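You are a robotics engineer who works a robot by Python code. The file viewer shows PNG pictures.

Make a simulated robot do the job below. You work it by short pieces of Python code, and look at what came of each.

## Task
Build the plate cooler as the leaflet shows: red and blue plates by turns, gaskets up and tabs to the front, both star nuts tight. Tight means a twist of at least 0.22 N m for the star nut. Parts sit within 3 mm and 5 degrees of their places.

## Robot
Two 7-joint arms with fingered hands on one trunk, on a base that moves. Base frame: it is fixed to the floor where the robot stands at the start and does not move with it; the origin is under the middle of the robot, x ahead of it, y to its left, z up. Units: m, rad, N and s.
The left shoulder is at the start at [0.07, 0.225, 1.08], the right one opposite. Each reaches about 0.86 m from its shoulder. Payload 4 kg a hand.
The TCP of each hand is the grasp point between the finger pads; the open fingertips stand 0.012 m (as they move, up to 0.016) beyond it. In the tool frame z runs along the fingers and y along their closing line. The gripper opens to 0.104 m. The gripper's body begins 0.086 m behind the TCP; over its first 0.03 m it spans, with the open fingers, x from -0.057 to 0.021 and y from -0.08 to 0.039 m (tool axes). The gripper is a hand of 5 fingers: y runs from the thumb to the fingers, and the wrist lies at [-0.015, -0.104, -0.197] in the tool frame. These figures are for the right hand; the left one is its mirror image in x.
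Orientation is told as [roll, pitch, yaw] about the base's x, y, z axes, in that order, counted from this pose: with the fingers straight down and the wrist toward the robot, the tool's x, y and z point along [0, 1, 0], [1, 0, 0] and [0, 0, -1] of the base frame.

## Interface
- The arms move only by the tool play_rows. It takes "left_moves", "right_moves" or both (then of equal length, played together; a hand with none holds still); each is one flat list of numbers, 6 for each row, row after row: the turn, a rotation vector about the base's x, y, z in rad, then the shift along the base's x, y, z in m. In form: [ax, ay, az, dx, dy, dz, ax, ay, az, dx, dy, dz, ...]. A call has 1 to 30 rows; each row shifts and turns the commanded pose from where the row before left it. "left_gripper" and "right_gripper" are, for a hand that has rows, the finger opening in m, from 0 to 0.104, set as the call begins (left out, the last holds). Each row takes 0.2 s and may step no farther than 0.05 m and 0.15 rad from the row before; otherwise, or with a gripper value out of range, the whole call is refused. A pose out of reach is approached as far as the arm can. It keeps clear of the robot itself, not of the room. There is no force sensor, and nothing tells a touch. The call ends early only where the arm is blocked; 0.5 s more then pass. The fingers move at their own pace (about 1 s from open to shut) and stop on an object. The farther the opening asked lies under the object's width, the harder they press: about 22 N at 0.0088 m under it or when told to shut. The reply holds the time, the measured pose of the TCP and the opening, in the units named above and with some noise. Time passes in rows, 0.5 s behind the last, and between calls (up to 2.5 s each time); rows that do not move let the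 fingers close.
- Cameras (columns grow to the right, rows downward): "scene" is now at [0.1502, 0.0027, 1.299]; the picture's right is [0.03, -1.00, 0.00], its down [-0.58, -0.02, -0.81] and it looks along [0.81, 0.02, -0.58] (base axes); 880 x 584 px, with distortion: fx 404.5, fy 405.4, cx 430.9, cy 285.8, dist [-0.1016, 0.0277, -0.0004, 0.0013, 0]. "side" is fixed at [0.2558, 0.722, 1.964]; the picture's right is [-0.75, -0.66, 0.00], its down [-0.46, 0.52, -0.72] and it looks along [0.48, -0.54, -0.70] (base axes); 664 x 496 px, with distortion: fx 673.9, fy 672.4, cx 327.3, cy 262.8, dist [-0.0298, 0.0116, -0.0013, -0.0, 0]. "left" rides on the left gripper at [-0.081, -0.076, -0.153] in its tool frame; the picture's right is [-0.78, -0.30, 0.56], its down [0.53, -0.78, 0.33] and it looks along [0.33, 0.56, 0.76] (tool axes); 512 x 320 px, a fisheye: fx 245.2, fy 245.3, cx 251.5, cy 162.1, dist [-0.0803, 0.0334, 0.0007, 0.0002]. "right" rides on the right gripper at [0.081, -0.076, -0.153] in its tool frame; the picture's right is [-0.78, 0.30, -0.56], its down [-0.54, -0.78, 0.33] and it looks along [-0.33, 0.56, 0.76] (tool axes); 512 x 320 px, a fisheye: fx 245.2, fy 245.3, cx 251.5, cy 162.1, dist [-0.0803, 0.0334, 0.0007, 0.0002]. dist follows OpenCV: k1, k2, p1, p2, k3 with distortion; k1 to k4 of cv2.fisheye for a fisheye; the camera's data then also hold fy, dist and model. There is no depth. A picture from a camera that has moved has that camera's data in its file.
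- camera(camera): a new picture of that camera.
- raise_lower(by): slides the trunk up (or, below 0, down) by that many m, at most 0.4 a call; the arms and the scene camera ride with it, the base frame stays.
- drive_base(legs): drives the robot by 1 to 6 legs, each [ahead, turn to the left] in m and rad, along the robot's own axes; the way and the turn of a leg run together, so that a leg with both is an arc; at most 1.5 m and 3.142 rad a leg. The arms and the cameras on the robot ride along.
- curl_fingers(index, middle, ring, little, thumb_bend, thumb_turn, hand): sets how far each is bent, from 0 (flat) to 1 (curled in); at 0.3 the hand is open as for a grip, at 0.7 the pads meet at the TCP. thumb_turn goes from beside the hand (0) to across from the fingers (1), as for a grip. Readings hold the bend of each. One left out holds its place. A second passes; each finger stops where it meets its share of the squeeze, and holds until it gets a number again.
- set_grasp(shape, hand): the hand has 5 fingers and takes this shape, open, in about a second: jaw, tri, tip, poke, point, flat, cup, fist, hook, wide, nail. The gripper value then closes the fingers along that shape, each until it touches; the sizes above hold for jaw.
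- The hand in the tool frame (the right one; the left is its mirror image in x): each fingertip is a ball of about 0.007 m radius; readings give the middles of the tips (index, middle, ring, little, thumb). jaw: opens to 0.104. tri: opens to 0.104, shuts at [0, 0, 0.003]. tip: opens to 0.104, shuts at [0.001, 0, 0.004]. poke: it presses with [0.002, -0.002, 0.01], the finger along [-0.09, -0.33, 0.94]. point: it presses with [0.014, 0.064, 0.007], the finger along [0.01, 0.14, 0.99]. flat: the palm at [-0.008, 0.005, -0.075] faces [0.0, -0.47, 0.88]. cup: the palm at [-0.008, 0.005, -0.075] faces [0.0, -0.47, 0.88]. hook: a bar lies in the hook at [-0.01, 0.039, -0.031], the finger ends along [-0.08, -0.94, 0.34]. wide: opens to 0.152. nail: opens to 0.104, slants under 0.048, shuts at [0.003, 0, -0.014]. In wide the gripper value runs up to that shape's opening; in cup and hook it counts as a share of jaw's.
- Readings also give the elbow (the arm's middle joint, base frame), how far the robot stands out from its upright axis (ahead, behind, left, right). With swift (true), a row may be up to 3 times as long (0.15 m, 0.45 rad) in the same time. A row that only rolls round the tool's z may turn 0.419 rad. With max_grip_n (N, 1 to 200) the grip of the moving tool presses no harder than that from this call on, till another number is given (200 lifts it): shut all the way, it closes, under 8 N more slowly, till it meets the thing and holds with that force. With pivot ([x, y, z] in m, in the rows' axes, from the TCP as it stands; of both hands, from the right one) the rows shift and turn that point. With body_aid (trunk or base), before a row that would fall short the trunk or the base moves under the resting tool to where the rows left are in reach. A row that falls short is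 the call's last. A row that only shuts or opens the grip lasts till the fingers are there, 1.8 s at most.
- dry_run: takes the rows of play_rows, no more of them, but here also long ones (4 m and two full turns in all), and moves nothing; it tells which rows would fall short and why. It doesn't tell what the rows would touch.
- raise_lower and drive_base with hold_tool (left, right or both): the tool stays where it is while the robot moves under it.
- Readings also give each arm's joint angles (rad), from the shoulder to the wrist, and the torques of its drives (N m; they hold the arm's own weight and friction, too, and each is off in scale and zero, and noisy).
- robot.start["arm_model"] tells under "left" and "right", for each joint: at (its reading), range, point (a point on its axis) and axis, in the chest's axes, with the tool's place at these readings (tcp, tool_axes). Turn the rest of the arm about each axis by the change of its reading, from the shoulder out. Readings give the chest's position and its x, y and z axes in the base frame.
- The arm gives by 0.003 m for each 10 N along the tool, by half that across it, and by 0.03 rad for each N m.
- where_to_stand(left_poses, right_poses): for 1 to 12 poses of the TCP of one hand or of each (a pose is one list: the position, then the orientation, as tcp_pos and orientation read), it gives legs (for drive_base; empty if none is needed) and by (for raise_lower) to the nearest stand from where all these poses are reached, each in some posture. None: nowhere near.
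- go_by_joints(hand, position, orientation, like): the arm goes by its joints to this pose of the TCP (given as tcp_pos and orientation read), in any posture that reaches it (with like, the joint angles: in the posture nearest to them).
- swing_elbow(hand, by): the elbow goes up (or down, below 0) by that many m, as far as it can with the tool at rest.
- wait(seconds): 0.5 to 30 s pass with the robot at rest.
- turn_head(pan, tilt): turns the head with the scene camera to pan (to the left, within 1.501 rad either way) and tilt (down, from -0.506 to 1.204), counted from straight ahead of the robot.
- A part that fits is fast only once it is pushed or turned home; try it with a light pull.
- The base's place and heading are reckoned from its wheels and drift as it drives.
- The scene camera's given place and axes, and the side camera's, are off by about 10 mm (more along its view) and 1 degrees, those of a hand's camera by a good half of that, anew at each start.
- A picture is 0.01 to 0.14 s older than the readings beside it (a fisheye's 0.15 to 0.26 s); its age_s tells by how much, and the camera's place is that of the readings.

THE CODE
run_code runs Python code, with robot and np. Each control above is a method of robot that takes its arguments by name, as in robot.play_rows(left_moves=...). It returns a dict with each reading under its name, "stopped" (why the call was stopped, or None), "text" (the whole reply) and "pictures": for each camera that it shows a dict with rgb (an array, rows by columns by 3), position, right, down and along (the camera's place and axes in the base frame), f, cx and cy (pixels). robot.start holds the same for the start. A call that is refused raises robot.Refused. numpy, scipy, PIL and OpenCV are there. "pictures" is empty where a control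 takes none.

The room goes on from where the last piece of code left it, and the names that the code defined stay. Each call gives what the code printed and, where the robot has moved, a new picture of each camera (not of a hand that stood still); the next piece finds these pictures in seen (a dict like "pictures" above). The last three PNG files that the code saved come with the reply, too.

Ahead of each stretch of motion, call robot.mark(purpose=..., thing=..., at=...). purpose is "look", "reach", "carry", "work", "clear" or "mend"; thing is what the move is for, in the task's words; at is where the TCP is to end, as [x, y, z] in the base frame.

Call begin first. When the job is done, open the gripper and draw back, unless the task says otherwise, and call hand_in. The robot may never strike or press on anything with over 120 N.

Request:
begin()

```text
The code runs in /workdir/runs/start0.
time_s: 0.0
left_tcp_pos: [0.5871, 0.2338, 1.0743]
left_orientation: [0.001, -0.001, 0.001]
left_finger_gap: 0.1036
left_shape: jaw
left_bend: [0.3, 0.3, 0.3, 0.3, 0.3, 0.97]
left_fingertips: [[-0.0055, 0.0585, 0.0031], [0.0111, 0.0588, 0.0034], [0.0273, 0.0594, 0.0], [0.0423, 0.0566, -0.0187], [-0.0001, -0.0586, 0.0018]]
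left_joint angles: [1.377, 0.623, -0.628, 1.691, 0.922, -1.934, 0.621]
left_joint torques: [13.21, 1.69, 4.53, 2.03, -0.42, 0.89, 0.12]
left_elbow: [0.3442, 0.4076, 1.042]
right_tcp_pos: [0.5834, -0.2326, 1.0694]
right_orientation: [0.0, 0.0, 0.0]
right_finger_gap: 0.1035
right_shape: jaw
right_bend: [0.3, 0.3, 0.3, 0.3, 0.3, 0.97]
right_fingertips: [[0.0055, 0.0576, 0.0034], [-0.0102, 0.0596, 0.0035], [-0.0273, 0.0588, -0.0003], [-0.043, 0.0573, -0.0191], [0.0002, -0.0591, 0.0019]]
right_joint angles: [1.511, 0.744, -0.873, 1.707, -2.053, 1.787, -2.414]
right_joint torques: [9.8, -0.66, 6.38, 0.73, -0.37, -0.58, 0.01]
right_elbow: [0.3246, -0.435, 1.0789]
trunk travel left (down, up): [-0.575, 0.365]
robot x, y, heading: [0.0029, -0.0008, -0.001]
stands out: [0.662, 0.27, 0.489, 0.518]
chest position: [0.0002, 0.0005, 1.0805]
chest axes: [[1.0, 0.0, -0.0002], [0.0, 1.0, 0.0], [0.0002, 0.0, 1.0]]
head pan, tilt: [0.028, 0.621]
at 0 s; pictures: scene, right, left, side
```

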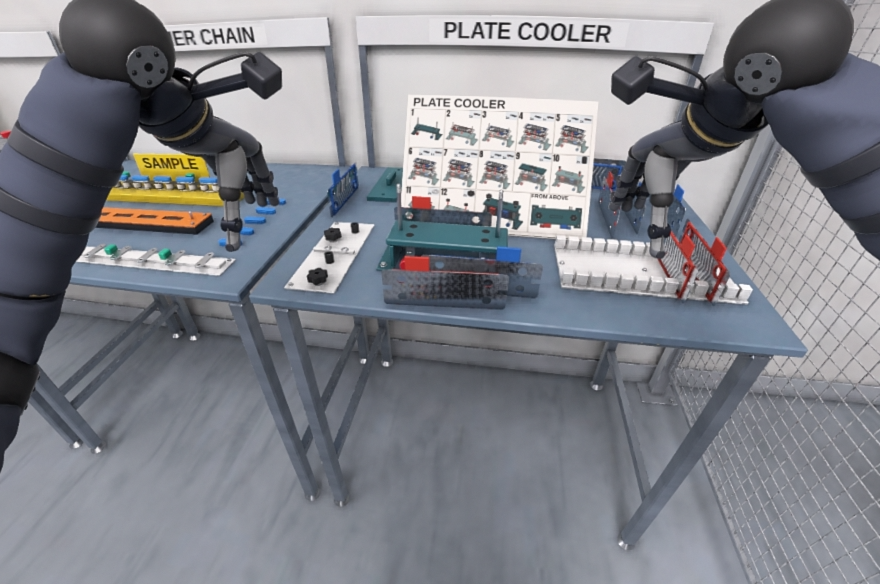

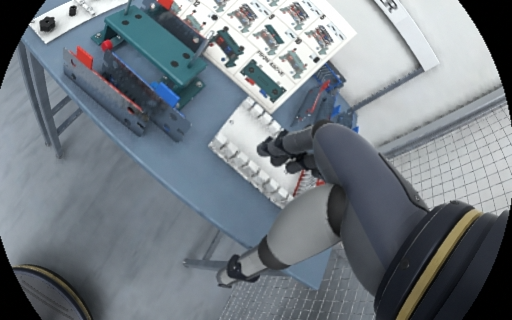

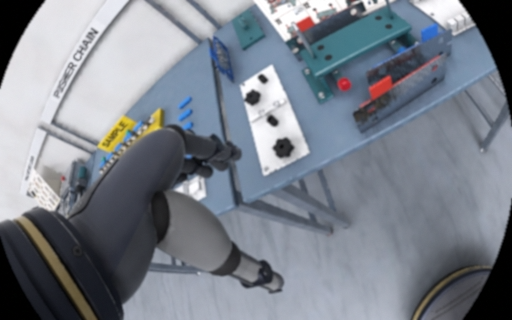

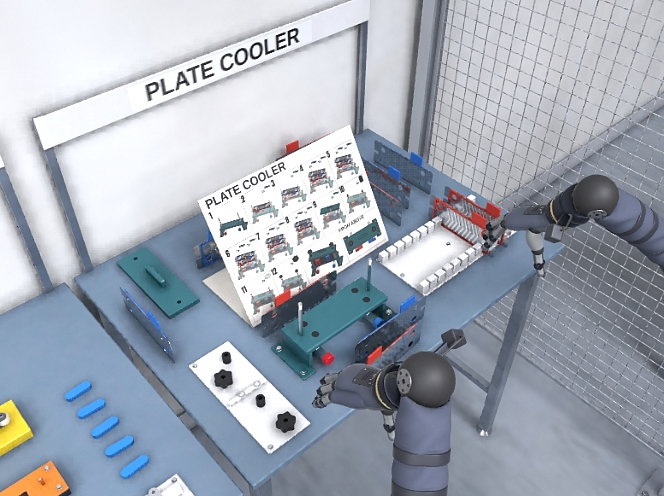

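```python
import numpy as np, cv2
from PIL import Image
print(robot.start.keys())
P=robot.start['pictures']
for k,v in P.items():
    print(k,{a:(b if a!='rgb' else b.shape) for a,b in v.items()})
def crop(p,box,s,name):
    im=Image.fromarray(p['rgb']).crop(box)
    im=im.resize((int(im.width*s),int(im.height*s)),Image.LANCZOS); im.save(name)
crop(P['scene'],(395,85,610,245),6,'a.png')
crop(P['side'],(180,110,420,340),5,'b.png')
crop(P['scene'],(270,150,780,330),3,'c.png')
print(robot.start['arm_model'])
```

```text
dict_keys(['stopped', 'text', 'time_s', 'left_tcp_pos', 'left_orientation', 'left_finger_gap', 'left_shape', 'left_bend', 'left_fingertips', 'left_joint angles', 'left_joint torques', 'left_elbow', 'right_tcp_pos', 'right_orientation', 'right_finger_gap', 'right_shape', 'right_bend', 'right_fingertips', 'right_joint angles', 'right_joint torques', 'right_elbow', 'trunk travel left (down, up)', 'robot x, y, heading', 'stands out', 'chest position', 'chest axes', 'head pan, tilt', 'pictures', 'arm_model'])
scene {'position': array([0.1502, 0.0027, 1.299 ]), 'right': array([ 0.0272, -0.9996,  0.    ]), 'down': array([-0.582 , -0.0158, -0.813 ]), 'along': array([ 0.8127,  0.0221, -0.5823]), 'f': 404.5, 'cx': 430.9, 'cy': 285.8, 'fy': 405.4, 'dist': array([-0.1016,  0.0277, -0.0004,  0.0013,  0.    ]), 'model': 'radial', 'age_s': 0.101, 'rgb': (584, 880, 3)}
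right {'position': array([ 0.5083, -0.1513,  1.224 ]), 'right': array([ 0.2965, -0.7761,  0.5566]), 'down': array([-0.7771, -0.5348, -0.3318]), 'along': array([ 0.5552, -0.3341, -0.7617]), 'f': 245.2, 'cx': 251.5, 'cy': 162.1, 'fy': 245.3, 'dist': array([-0.0803,  0.0334,  0.0007,  0.0002]), 'model': 'fisheye', 'age_s': 0.188, 'rgb': (320, 512, 3)}
left {'position': array([0.5102, 0.1506, 1.2262]), 'right': array([-0.2964, -0.7766, -0.5559]), 'down': array([-0.7772,  0.5345, -0.332 ]), 'along': array([ 0.5549,  0.3337, -0.7621]), 'f': 245.2, 'cx': 251.5, 'cy': 162.1, 'fy': 245.3, 'dist': array([-0.0803,  0.0334,  0.0007,  0.0002]), 'model': 'fisheye', 'age_s': 0.166, 'rgb': (320, 512, 3)}
side {'position': array([0.2558, 0.722 , 1.964 ]), 'right': array([-0.749 , -0.6626,  0.    ]), 'down': array([-0.4616,  0.5218, -0.7174]), 'along': array([ 0.4753, -0.5373, -0.6967]), 'f': 673.9, 'cx': 327.3, 'cy': 262.8, 'fy': 672.4, 'dist': array([-0.0298,  0.0116, -0.0013, -0.    ,  0.    ]), 'model': 'radial', 'age_s': 0.098, 'rgb': (496, 664, 3)}
{'left': {'at': [1.37706, 0.62308, -0.62884, 1.69157, 0.92084, -1.93417, 0.62221], 'range': [[-1.15192, 2.96706], [-0.40143, 2.56563], [-2.56563, 2.56563], [0.03491, 2.51327], [-2.86234, 2.86234], [-2.00713, 2.00713], [-3.00197, 3.00197]], 'point': [[0.0698, 0.155, 0.0001], [0.0698, 0.225, 0.0001], [0.1487, 0.2828, -0.0154], [0.3426, 0.408, -0.0369], [0.3986, 0.3645, 0.0353], [0.4814, 0.2497, 0.1915], [0.5145, 0.2497, 0.1476]], 'axis': [[0.0, -1.0, 0.0], [0.1923, 0.0, 0.9813], [-0.7969, -0.5836, 0.1562], [0.35, -0.6567, -0.668], [-0.3928, 0.5445, -0.7411], [-0.4652, -0.8128, -0.3506], [-0.6019, 0.0, 0.7986]], 'slides': [False, False, False, False, False, False, False], 'tcp': [0.5858, 0.2347, -0.0057], 'tool_axes': [[-0.0002, 1.0, -0.0002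], [1.0, 0.0002, 0.0001], [0.0001, -0.0002, -1.0]]}, 'right': {'at': [1.51058, 0.74386, -0.87301, 1.70641, -2.05198, 1.78774, -2.41309], 'range': [[-1.15192, 2.96706], [-0.40143, 2.56563], [-2.56563, 2.56563], [0.03491, 2.51327], [-2.86234, 2.86234], [-2.00713, 2.00713], [-3.00197, 3.00197]], 'point': [[0.0698, -0.155, 0.0001], [0.0698, -0.225, 0.0001], [0.1425, -0.292, -0.0043], [0.3233, -0.4372, -0.0023], [0.3842, -0.3846, 0.0591], [0.4795, -0.2475, 0.1878], [0.5126, -0.2475, 0.1439]], 'axis': [[0.0, -1.0, 0.0], [-0.06, 0.0, -0.9982], [0.7345, -0.6772, -0.0441], [-0.3883, -0.4728, 0.791], [0.452, 0.6503, 0.6106], [-0.5321, 0.746, -0.4005], [0.6018, 0.0005, -0.7987]], 'slides': [False, False, False, False, False, False, False], 'tcp': [0.5839, -0.2324, -0.0095], 'tool_axes': [[-0.0005, 1.0, 0.0002], [1.0, 0.0005, -0.0001], [-0.0001, 0.0002, -1.0]]}}
at 0 s; pictures: a.png, b.png, c.png
```

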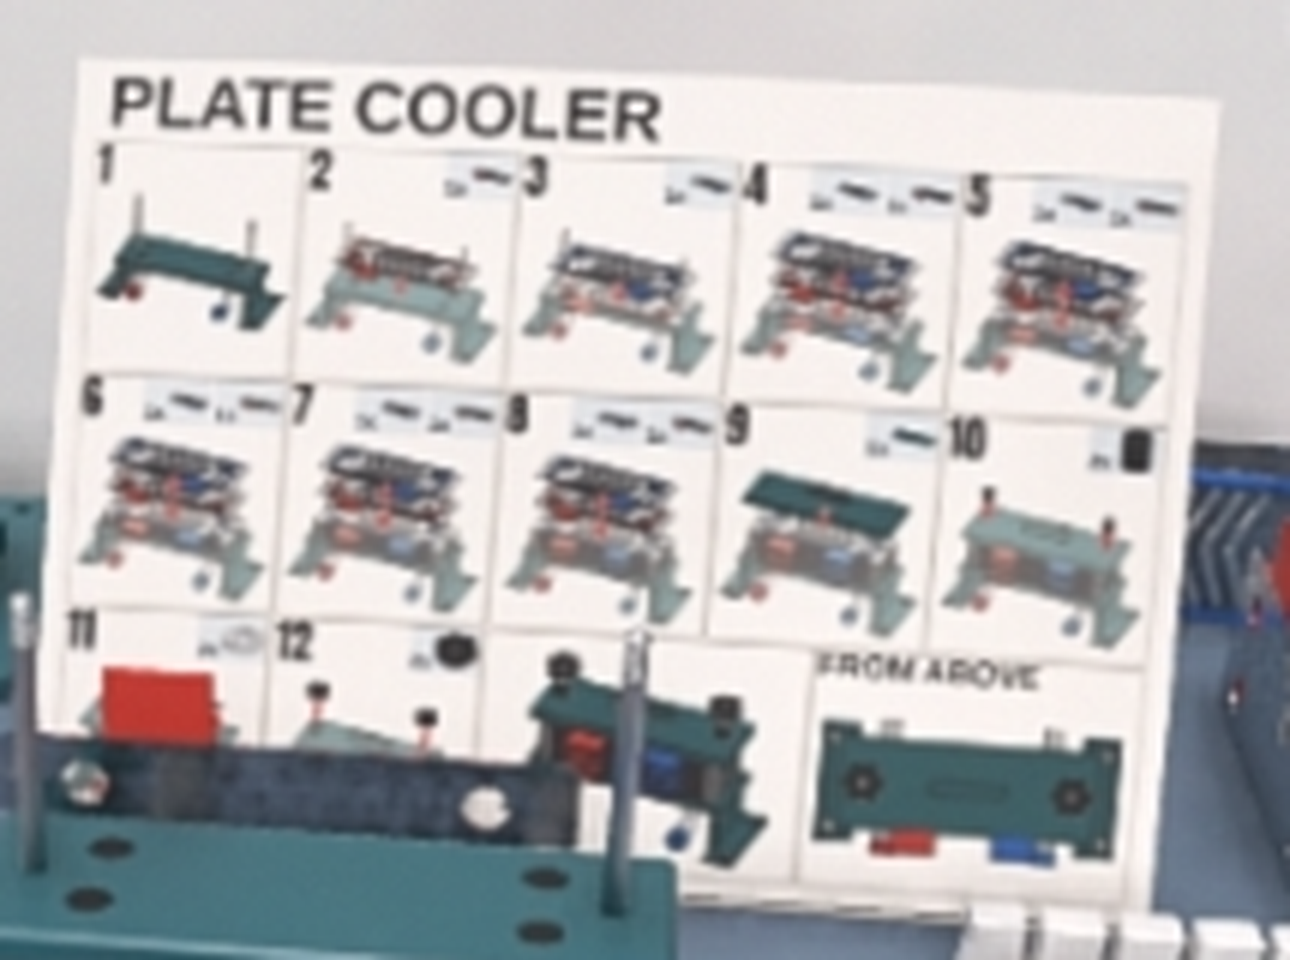

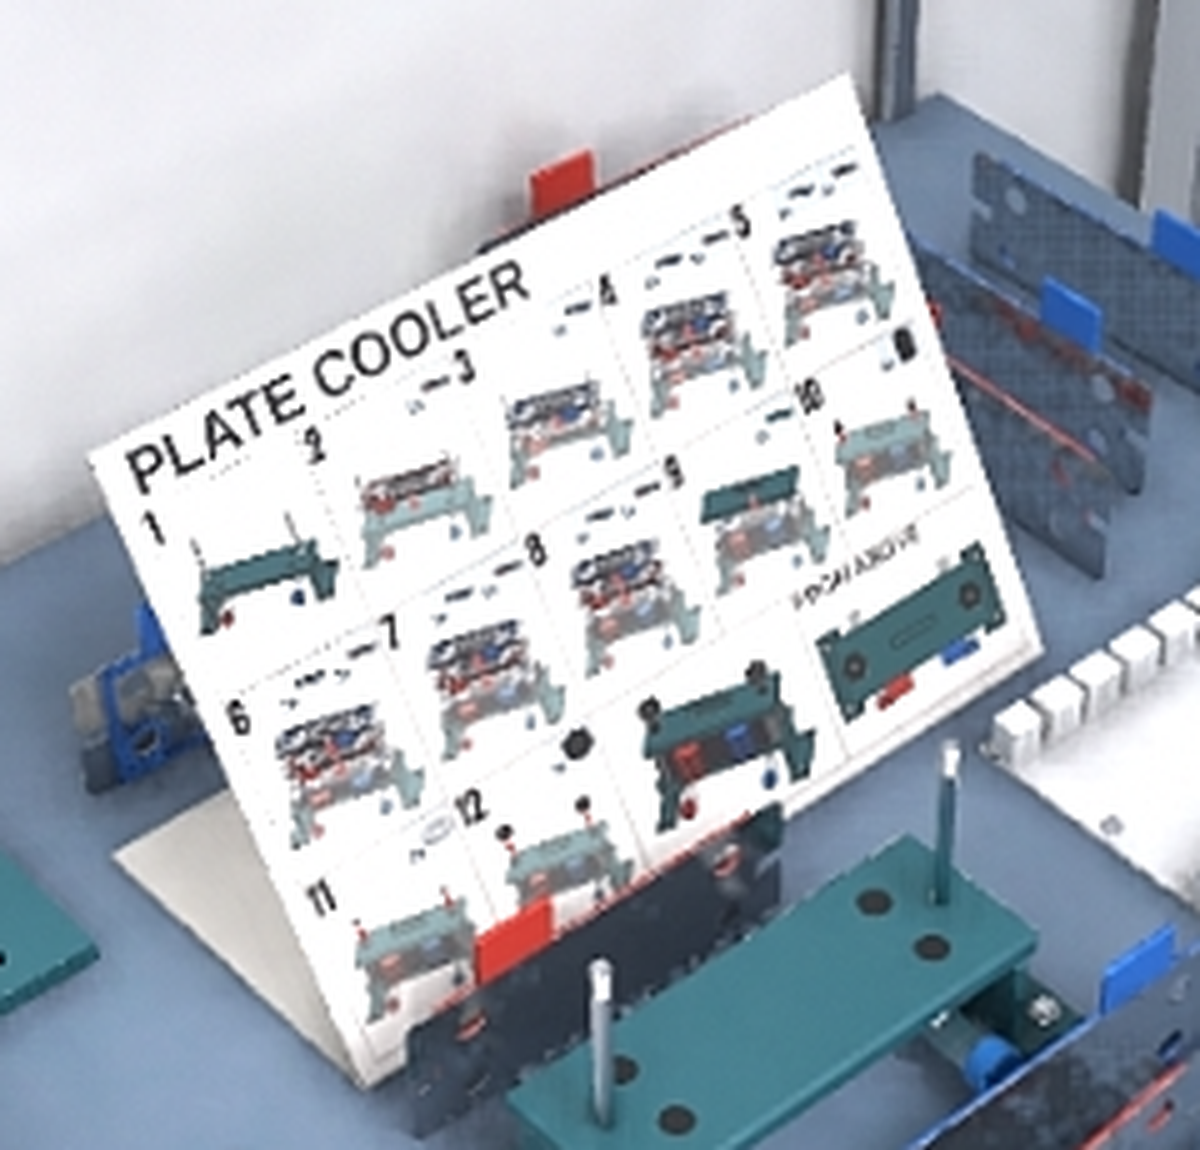

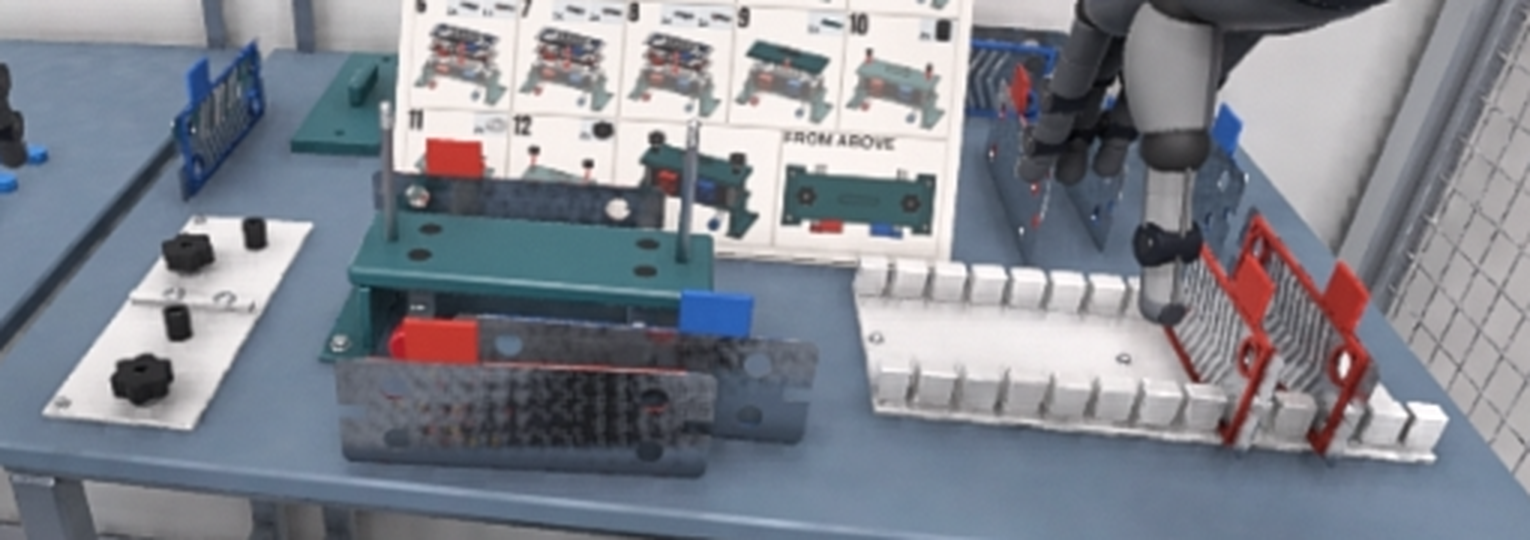

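```python
import time,os
print(os.getcwd())
from scipy.spatial.transform import Rotation as Rot
from scipy.optimize import least_squares
np.set_printoptions(precision=4,suppress=True,linewidth=160)
def camR(c): return np.array([c['right'],c['down'],c['along']]).T
def proj(c,X):
    X=np.atleast_2d(np.array(X,float)); q=(X-c['position'])@camR(c)
    d=c['dist']
    if c['model']=='fisheye':
        r=np.hypot(q[:,0],q[:,1]); th=np.arctan2(r,q[:,2]); t2=th*th
        td=th*(1+d[0]*t2+d[1]*t2**2+d[2]*t2**3+d[3]*t2**4); s=td/np.maximum(r,1e-12)
        x=q[:,0]*s;y=q[:,1]*s
    else:
        a=q[:,0]/q[:,2];b=q[:,1]/q[:,2];r2=a*a+b*b;k=1+d[0]*r2+d[1]*r2**2+d[4]*r2**3
        x=a*k+2*d[2]*a*b+d[3]*(r2+2*a*a);y=b*k+d[2]*(r2+2*b*b)+2*d[3]*a*b
    return np.c_[c['f']*x+c['cx'],c['fy']*y+c['cy']]
def ray(c,uv):
    K=np.array([[c['f'],0,c['cx']],[0,c['fy'],c['cy']],[0,0,1.]]);p=np.array(uv,float).reshape(-1,1,2)
    if c['model']=='fisheye':
        x=(p[:,0,0]-c['cx'])/c['f'];y=(p[:,0,1]-c['cy'])/c['fy'];td=np.hypot(x,y);th=td.copy();d=c['dist']
        for _ in range(30):
            t2=th*th; th=td/(1+d[0]*t2+d[1]*t2**2+d[2]*t2**3+d[3]*t2**4)
        s=np.sin(th)/np.maximum(td,1e-12); v=np.c_[x*s,y*s,np.cos(th)]
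    else:
        n=cv2.undistortPointsIter(p,K,np.array(c['dist'],float),None,None,(3,50,1e-9))[:,0]; v=np.c_[n,np.ones(len(n))]
    v=v@camR(c).T; v/=np.linalg.norm(v,axis=1)[:,None]
    return v[0] if np.ndim(uv)==1 else v
def onz(c,uv,z):
    v=ray(c,uv); p=np.array(c['position'])
    return p+v*((z-p[2])/v[...,2])[...,None]
def tri(*obs):
    A=np.zeros((3,3));b=np.zeros(3)
    for c,uv in obs:
        v=ray(c,uv);M=np.eye(3)-np.outer(v,v);A+=M;b+=M@c['position']
    X=np.linalg.solve(A,b)
    return X,[round(float(np.linalg.norm(proj(c,X)[0]-uv)),1) for c,uv in obs]
def avg(name,n=8):
    ps=[robot.camera(camera=name)['pictures'][name] for _ in range(n)]
    c=dict(ps[0]); c['rgb']=np.mean([p['rgb'].astype(float) for p in ps],0).round().astype(np.uint8)
    for k in('position','right','down','along'): c[k]=np.mean([p[k] for p in ps],0)
    return c
from PIL import ImageDraw
def zoom(c,box,s,name,pts=None,lines=None,grid=10,gamma=1.0):
    a=c['rgb']
    if gamma!=1: a=(255*(a/255.)**gamma).astype(np.uint8)
    im=Image.fromarray(a).crop(box); im=im.resize((int(im.width*s),int(im.height*s)),Image.BICUBIC)
    d=ImageDraw.Draw(im)
    T=lambda p:((p[0]-box[0]+.5)*s,(p[1]-box[1]+.5)*s)
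    if grid:
        for u in range(-(-box[0]//grid)*grid,box[2],grid):
            x=T((u,0))[0]; d.line([(x,0),(x,6)],fill=(255,0,255)); d.text((x-8,7),str(u),fill=(255,0,255))
        for v in range(-(-box[1]//grid)*grid,box[3],grid):
            y=T((0,v))[1]; d.line([(0,y),(6,y)],fill=(255,0,255)); d.text((8,y-5),str(v),fill=(255,0,255))
    if pts is not None:
        for p in np.atleast_2d(pts):
            x,y=T(p); d.line([(x-4,y),(x+4,y)],fill=(0,255,0)); d.line([(x,y-4),(x,y+4)],fill=(0,255,0))
    if lines is not None:
        for L in lines: d.line([T(p) for p in L],fill=(255,255,0))
    if name: im.save(name)
    return im
r=robot.camera(camera='side'); print(r['text'][:200])
S0=avg('scene'); D0=avg('side'); L0=avg('left'); R0=avg('right')
print(robot.camera(camera='side')['text'][:200])
zoom(D0,(340,120,540,310),6,'a.png'); zoom(D0,(100,220,340,460),5,'b.png'); zoom(D0,(250,240,450,400),6,'c.png')
```

```text
/workdir/runs/start0
taken
taken
at 0 s; pictures: a.png, b.png, c.png
```

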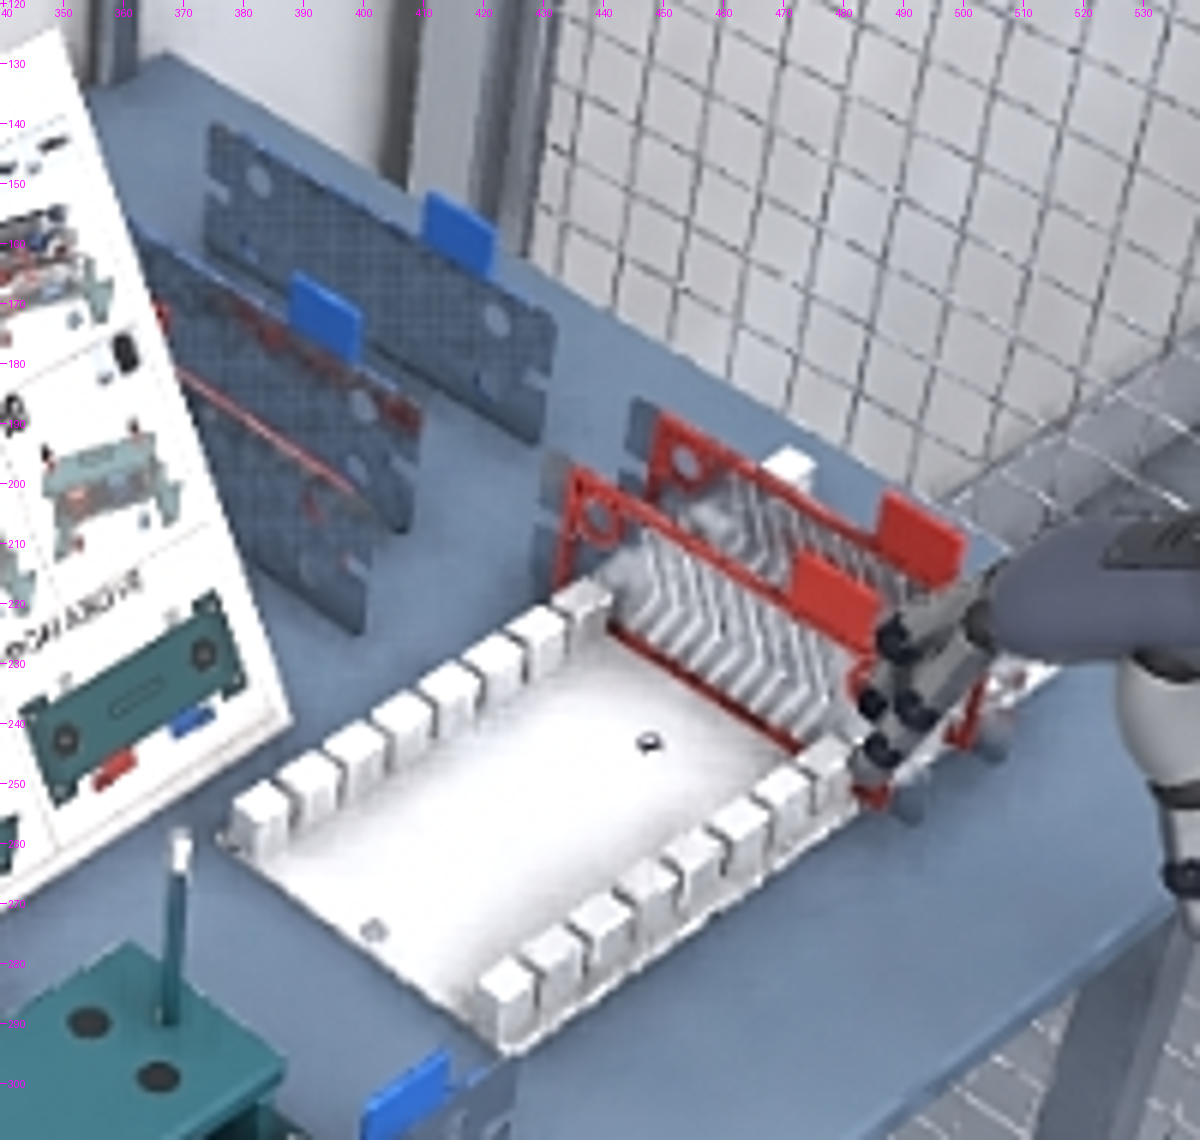

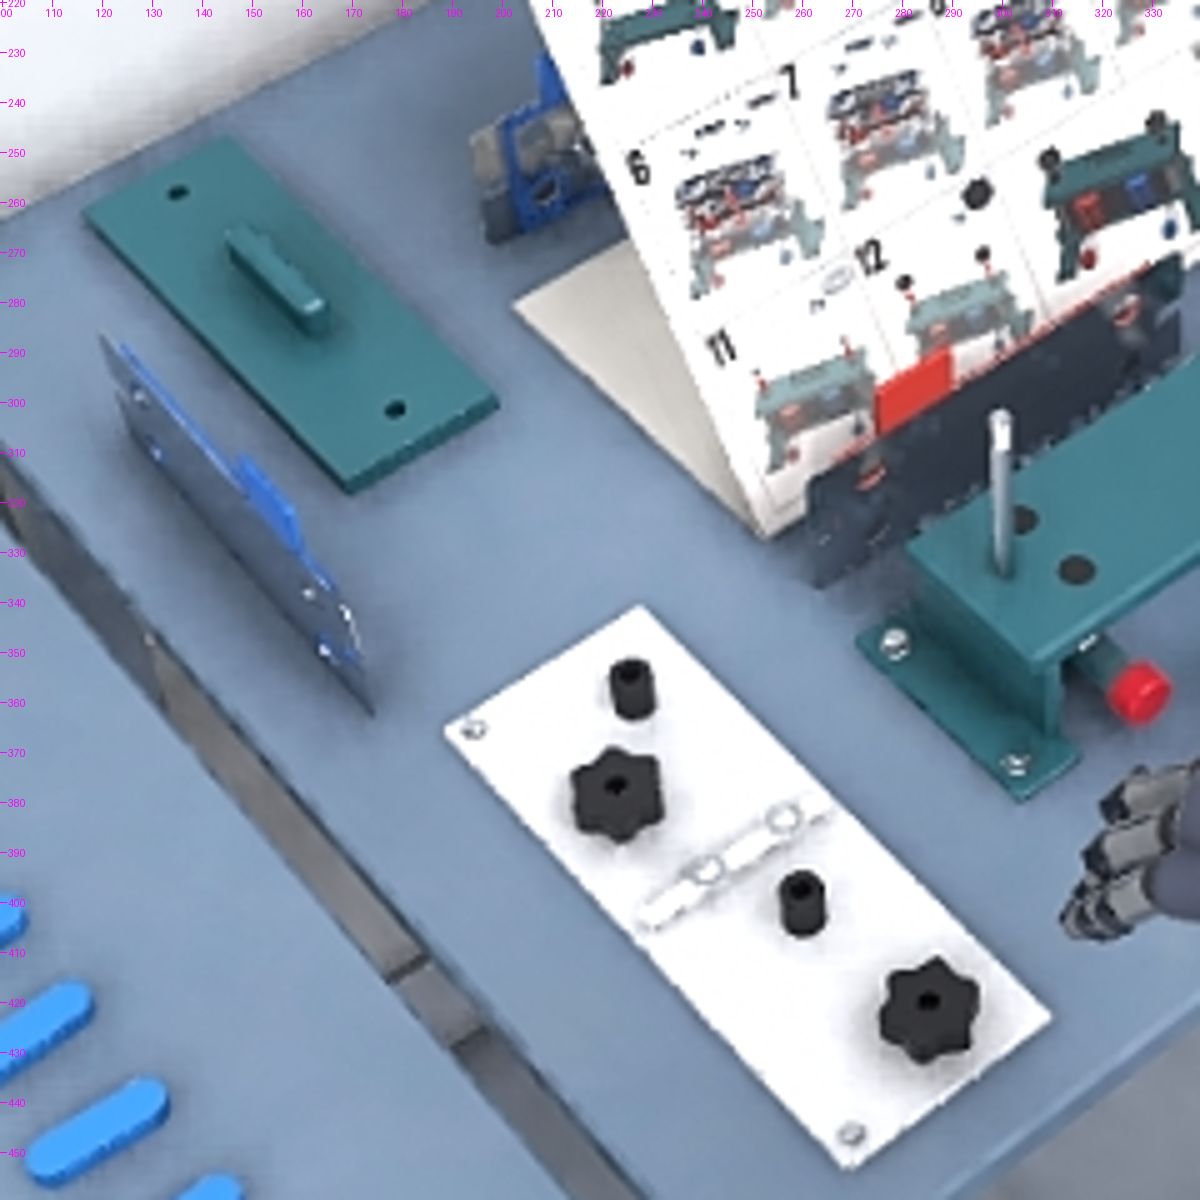

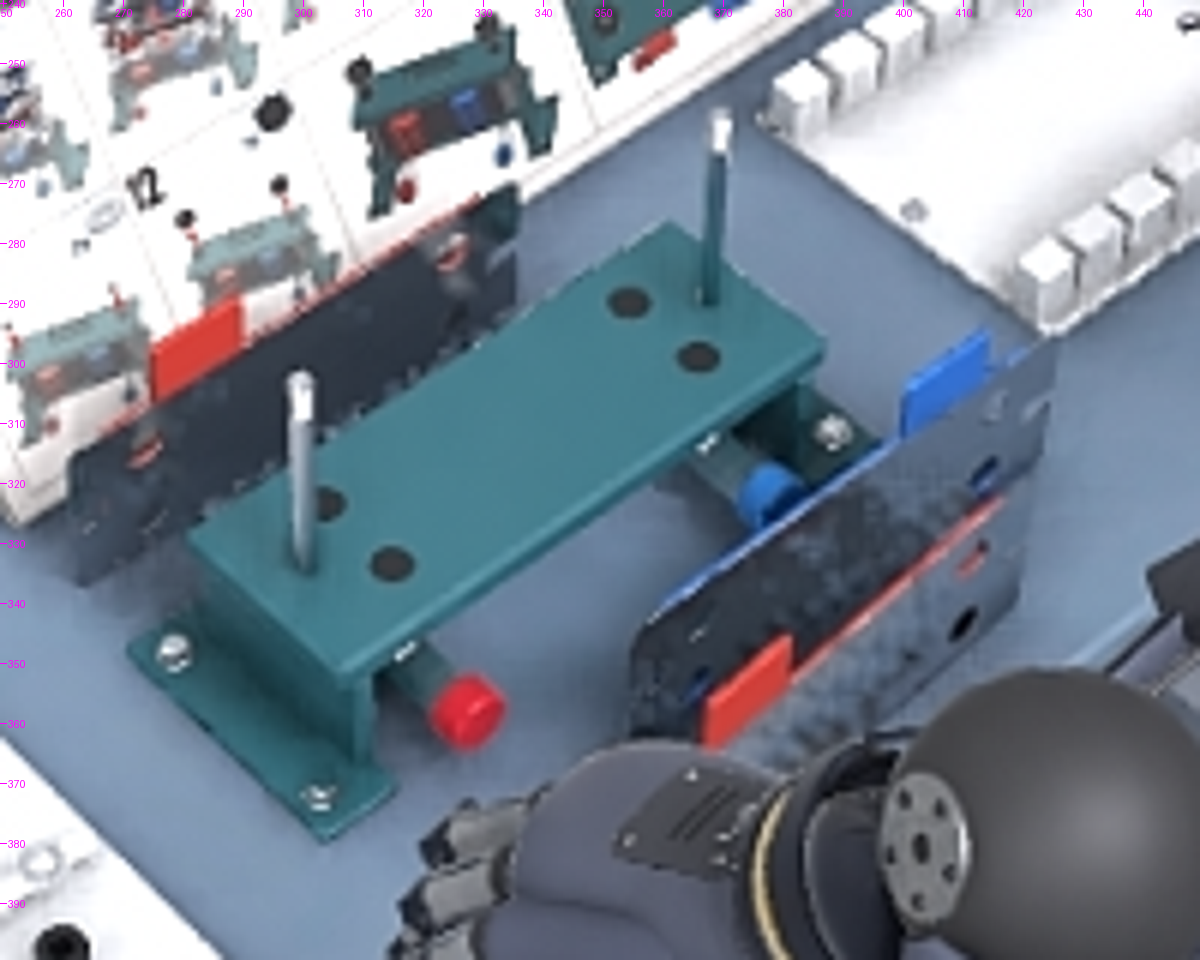

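```python
zoom(S0,(275,150,425,310),8,'a.png'); zoom(S0,(370,165,560,320),7,'b.png'); zoom(S0,(545,145,765,320),6,'c.png')
```

```text
at 0 s; pictures: a.png, b.png, c.png
```

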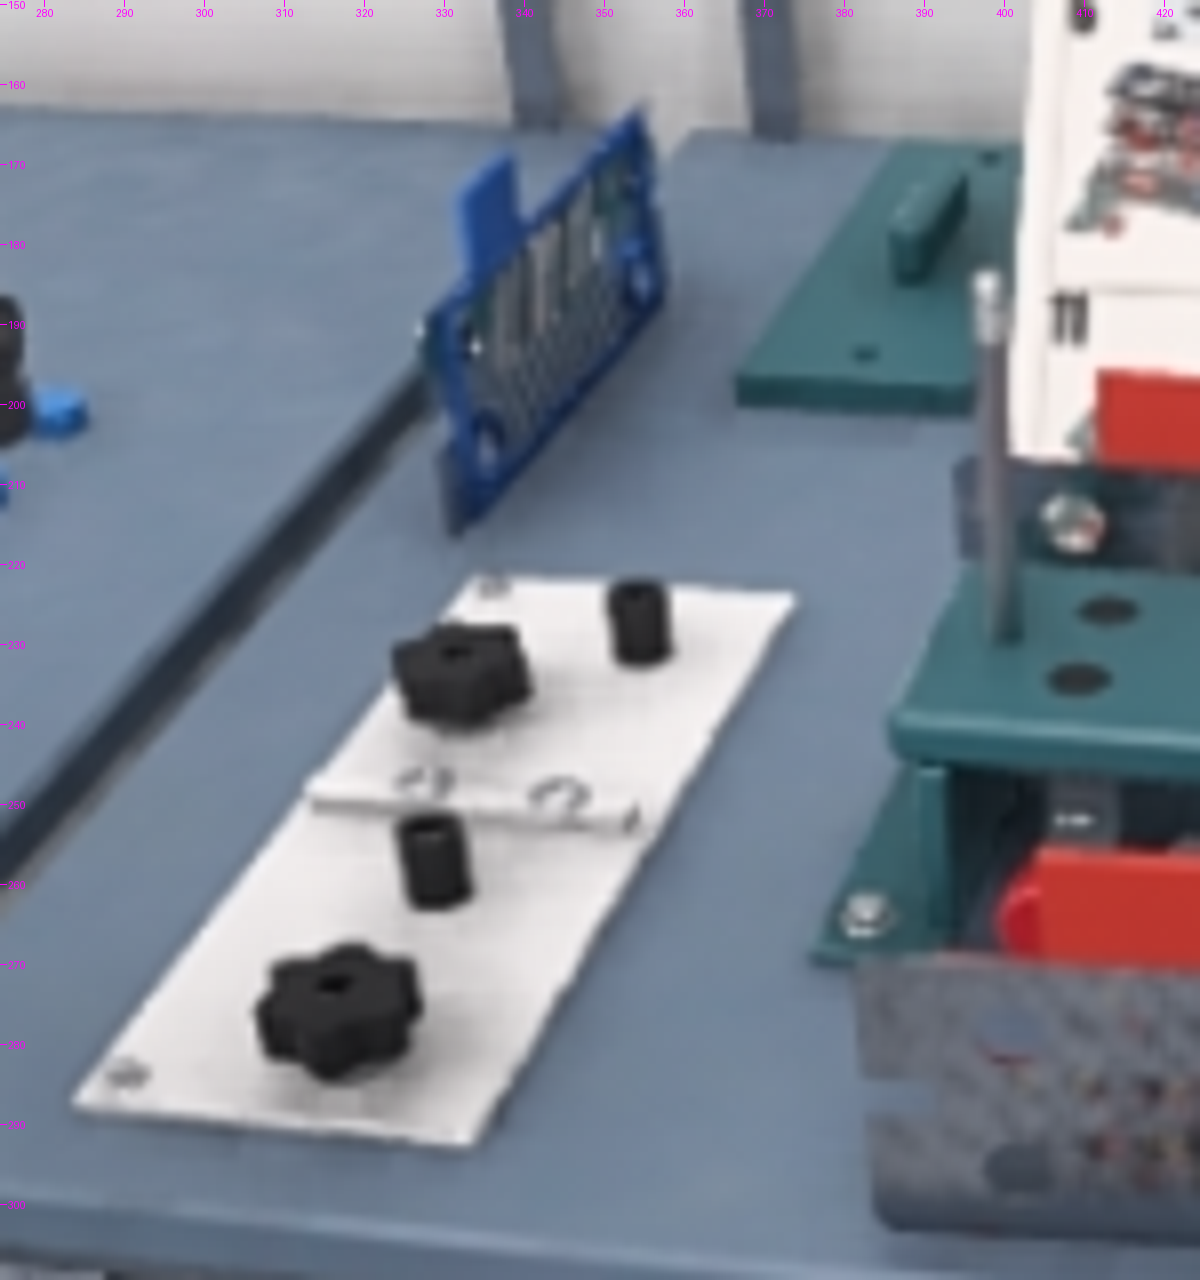

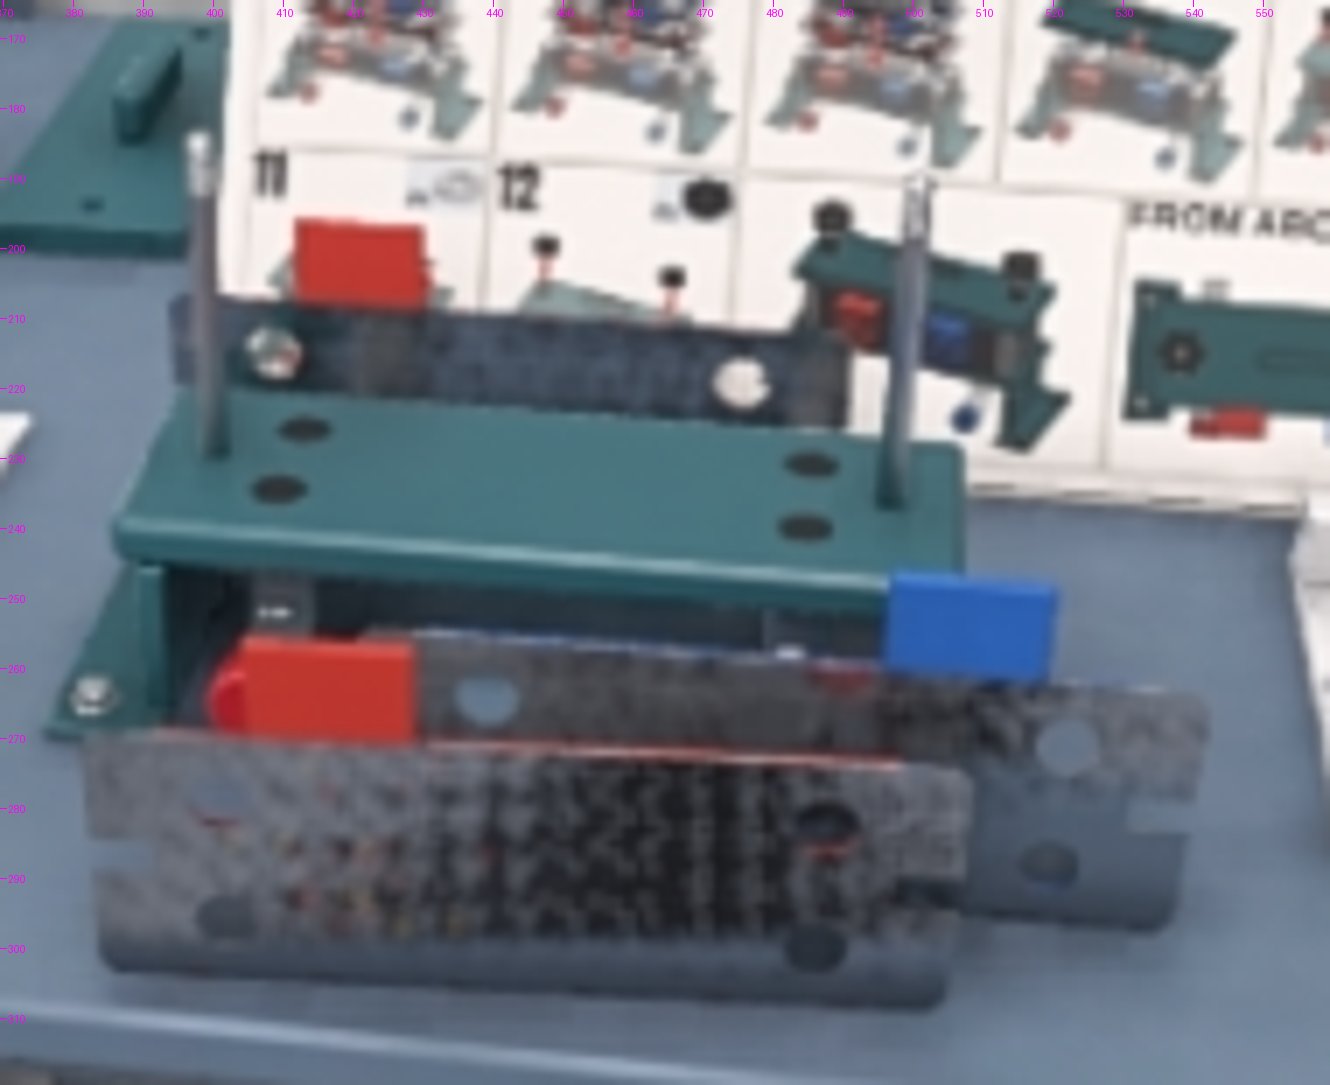

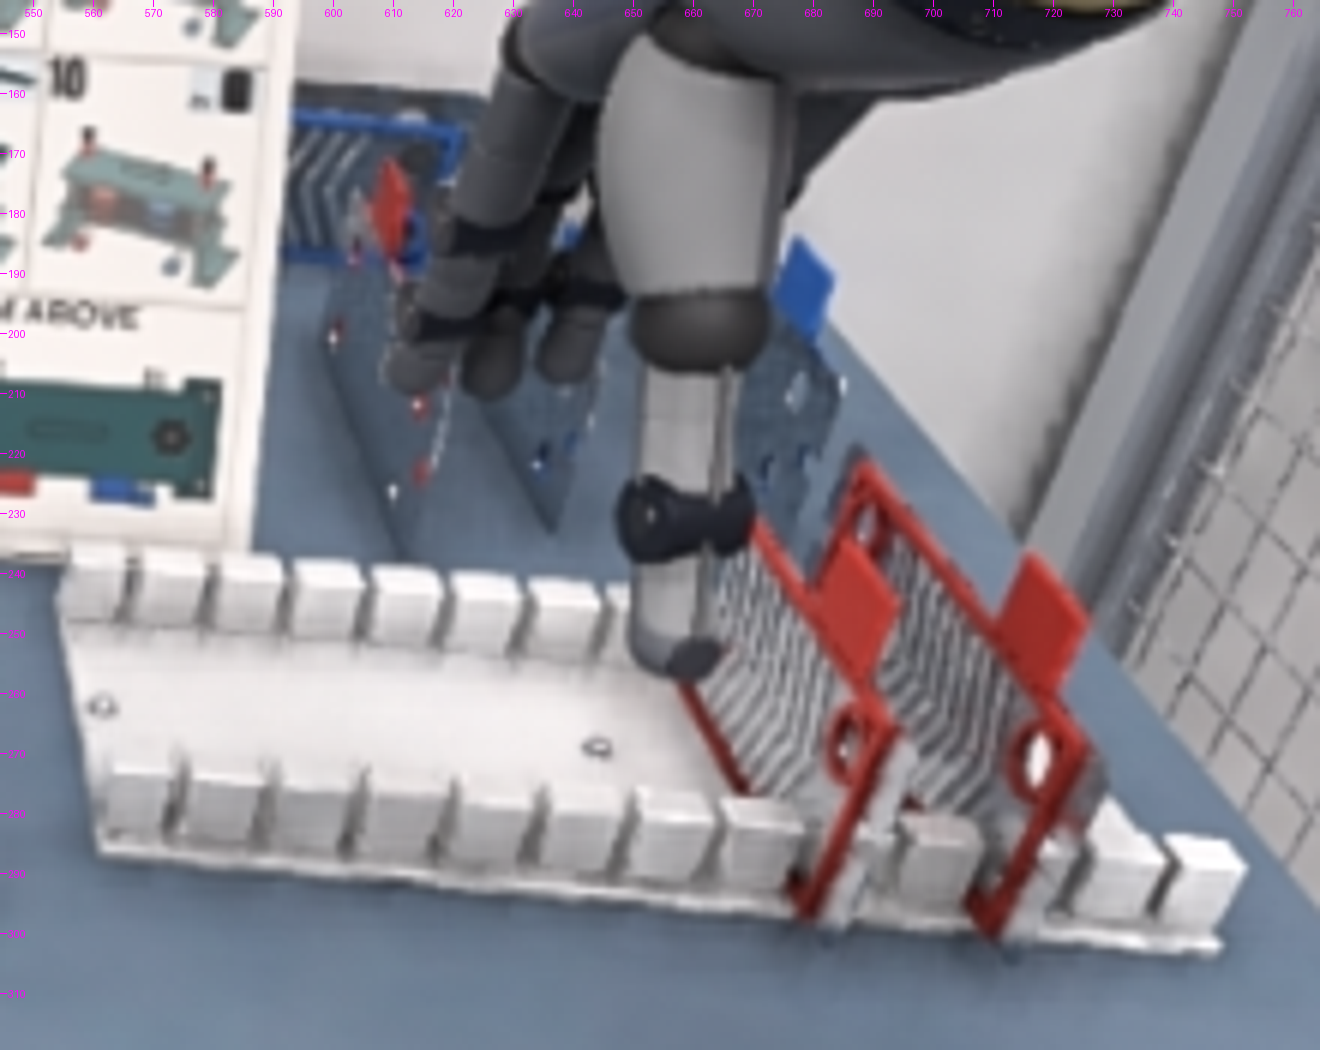

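```python
def Z(box,s): return lambda x,y:(box[0]+x/s-.5,box[1]+y/s-.5)
sa=Z((275,150),8);sb=Z((370,165),7);sc=Z((545,145),6)
da=Z((340,120),6);db=Z((100,220),5);dc=Z((250,240),6)
pairs={
'trayFL':(sa(472,577),db(444,731)),'trayFR':(sa(798,594),db(640,604)),'trayNL':(sa(72,1102),db(849,1170)),'trayNR':(sa(472,1142),db(1053,1018)),
'portFL':(sb(304,429),dc(323,503)),'portNL':(sb(279,489),dc(392,564)),'portFR':(sb(811,464),dc(628,302)),'portNR':(sb(805,527),dc(698,357)),
'tipL':(sb(199,138),dc(300,380)),'tipR':(sb(919,180),dc(720,116)),'rodL':(sb(216,453),dc(304,569)),'rodR':(sb(891,503),dc(709,299)),
'ppN':(sa(864,354),db(395,409)),'ppF':(sa(990,158),db(178,192)),'ppNL':(sa(737,376),db(350,482)),
'rackS1':(sc(102,706),da(373,930)),'rackS2':(sc(597,747),da(650,742)),
'nutN':(sa(333,984),db(929,1001)),'nutF':(sa(456,652),db(616,785)),'slvN':(sa(430,823),db(802,888)),'slvF':(sa(637,588),db(631,674)),
'wL':(sa(425,783),db(706,868)),'wR':(sa(560,795),db(783,818)),
'R1tabL':(sb(245,637),dc(703,707)),'R1tabR':(sb(415,644),dc(792,635)),
'B1tabL':(sb(890,572),dc(903,393)),'B1tabR':(sb(1057,583),dc(987,331)),
'R2tabL':(sb(295,219),dc(151,347)),'R2tabR':(sb(424,226),dc(241,296)),
'B2tabN':(sa(457,205),db(296,515)),'B2tabF':(sa(512,152),db(246,457)),'B2botN':(sa(455,535),db(373,714)),'B2topF':(sa(640,105),db(101,335)),
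'R3tabF':(sc(848,540),da(795,551)),'R3tabN':(sc(897,603),da(878,598)),
'R4tabF':(sc(1030,553),da(886,492)),'R4tabN':(sc(1086,622),da(963,540)),
'B5tabF':(sc(799,235),da(428,193)),'B5tabN':(sc(833,285),da(495,235)),
'B4botN':(sc(553,533),da(407,535)),
'leafTL':((408.0,94.3),(197.5,200)),'leafTR':((598.3,101.2),(349.3,124)),'leafBR':(sc(249,552),da(292,718)),
}
for k,(a,b) in pairs.items():
    X,e=tri((S0,a),(D0,b)); print(k,X,e)
```

```text
trayFL [1.0368 0.2722 0.8467] [2.9, 3.5]
trayFR [1.0281 0.1703 0.8451] [3.5, 3.9]
trayNL [0.7664 0.3075 0.8449] [1.9, 1.9]
trayNR [0.7559 0.207  0.8421] [2.4, 2.3]
portFL [0.901  0.0657 0.9066] [3.7, 3.6]
portNL [0.8649 0.0703 0.9061] [3.6, 3.5]
portFR [ 0.8857 -0.0821  0.9041] [4.7, 4.3]
portNR [ 0.8496 -0.0777  0.9034] [4.6, 4.1]
tipL [0.8835 0.0913 1.0038] [4.2, 4.1]
tipR [ 0.8616 -0.1005  1.0013] [5.8, 5.0]
rodL [0.8867 0.0909 0.9056] [3.9, 3.8]
rodR [ 0.865  -0.1034  0.903 ] [4.7, 4.2]
ppN [1.1877 0.1705 0.8551] [3.4, 4.2]
ppF [1.377  0.1467 0.856 ] [3.8, 4.8]
ppNL [1.1691 0.2117 0.8547] [3.5, 4.3]
rackS1 [ 0.8717 -0.2456  0.8395] [5.4, 4.6]
rackS2 [ 0.8521 -0.4147  0.8381] [6.7, 5.3]
nutN [0.7848 0.2441 0.8672] [2.3, 2.3]
nutF [0.9491 0.2533 0.8681] [2.8, 3.2]
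slvN [0.8585 0.2387 0.8671] [2.8, 2.9]
slvF [0.9875 0.2096 0.8678] [3.4, 3.8]
wL [0.9004 0.2519 0.8545] [2.6, 2.8]
wR [0.8957 0.214  0.8536] [2.8, 3.0]
R1tabL [0.7325 0.068  0.9374] [4.1, 3.6]
R1tabR [0.7287 0.0266 0.9386] [4.1, 3.5]
B1tabL [ 0.7689 -0.0894  0.9348] [5.8, 4.8]
B1tabR [ 0.7633 -0.1308  0.9363] [5.6, 4.5]
R2tabL [0.9737 0.0731 0.9414] [4.0, 4.1]
R2tabR [0.9679 0.0334 0.9412] [4.5, 4.5]
B2tabN [1.0982 0.2788 0.9427] [3.2, 3.9]
B2tabF [1.1388 0.2716 0.9439] [3.8, 4.6]
B2botN [1.0669 0.2852 0.8458] [3.1, 3.8]
B2topF [1.267  0.2571 0.9159] [3.4, 4.3]
R3tabF [ 0.8187 -0.4503  0.9386] [8.7, 6.3]
R3tabN [ 0.7775 -0.4453  0.9398] [8.8, 6.2]
R4tabF [ 0.8094 -0.5044  0.941 ] [9.2, 6.4]
R4tabN [ 0.7711 -0.5015  0.9385] [9.6, 6.5]
B5tabF [ 1.076  -0.5565  0.9396] [8.3, 6.8]
B5tabN [ 1.0385 -0.5549  0.9344] [8.0, 6.5]
B4botN [ 1.0091 -0.4592  0.8378] [6.6, 5.6]
leafTL [1.1584 0.0917 1.1161] [4.8, 5.4]
leafTR [ 1.1107 -0.3345  1.1146] [7.6, 6.7]
leafBR [ 0.9684 -0.3211  0.8475] [6.6, 5.8]
at 0 s; pictures: none, as the robot has not moved
```

```python
zoom(R0,(20,0,220,150),7,'a.png'); zoom(R0,(180,40,380,220),6,'b.png'); zoom(L0,(200,0,480,190),5,'c.png')
```

```text
at 0 s; pictures: a.png, b.png, c.png
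```

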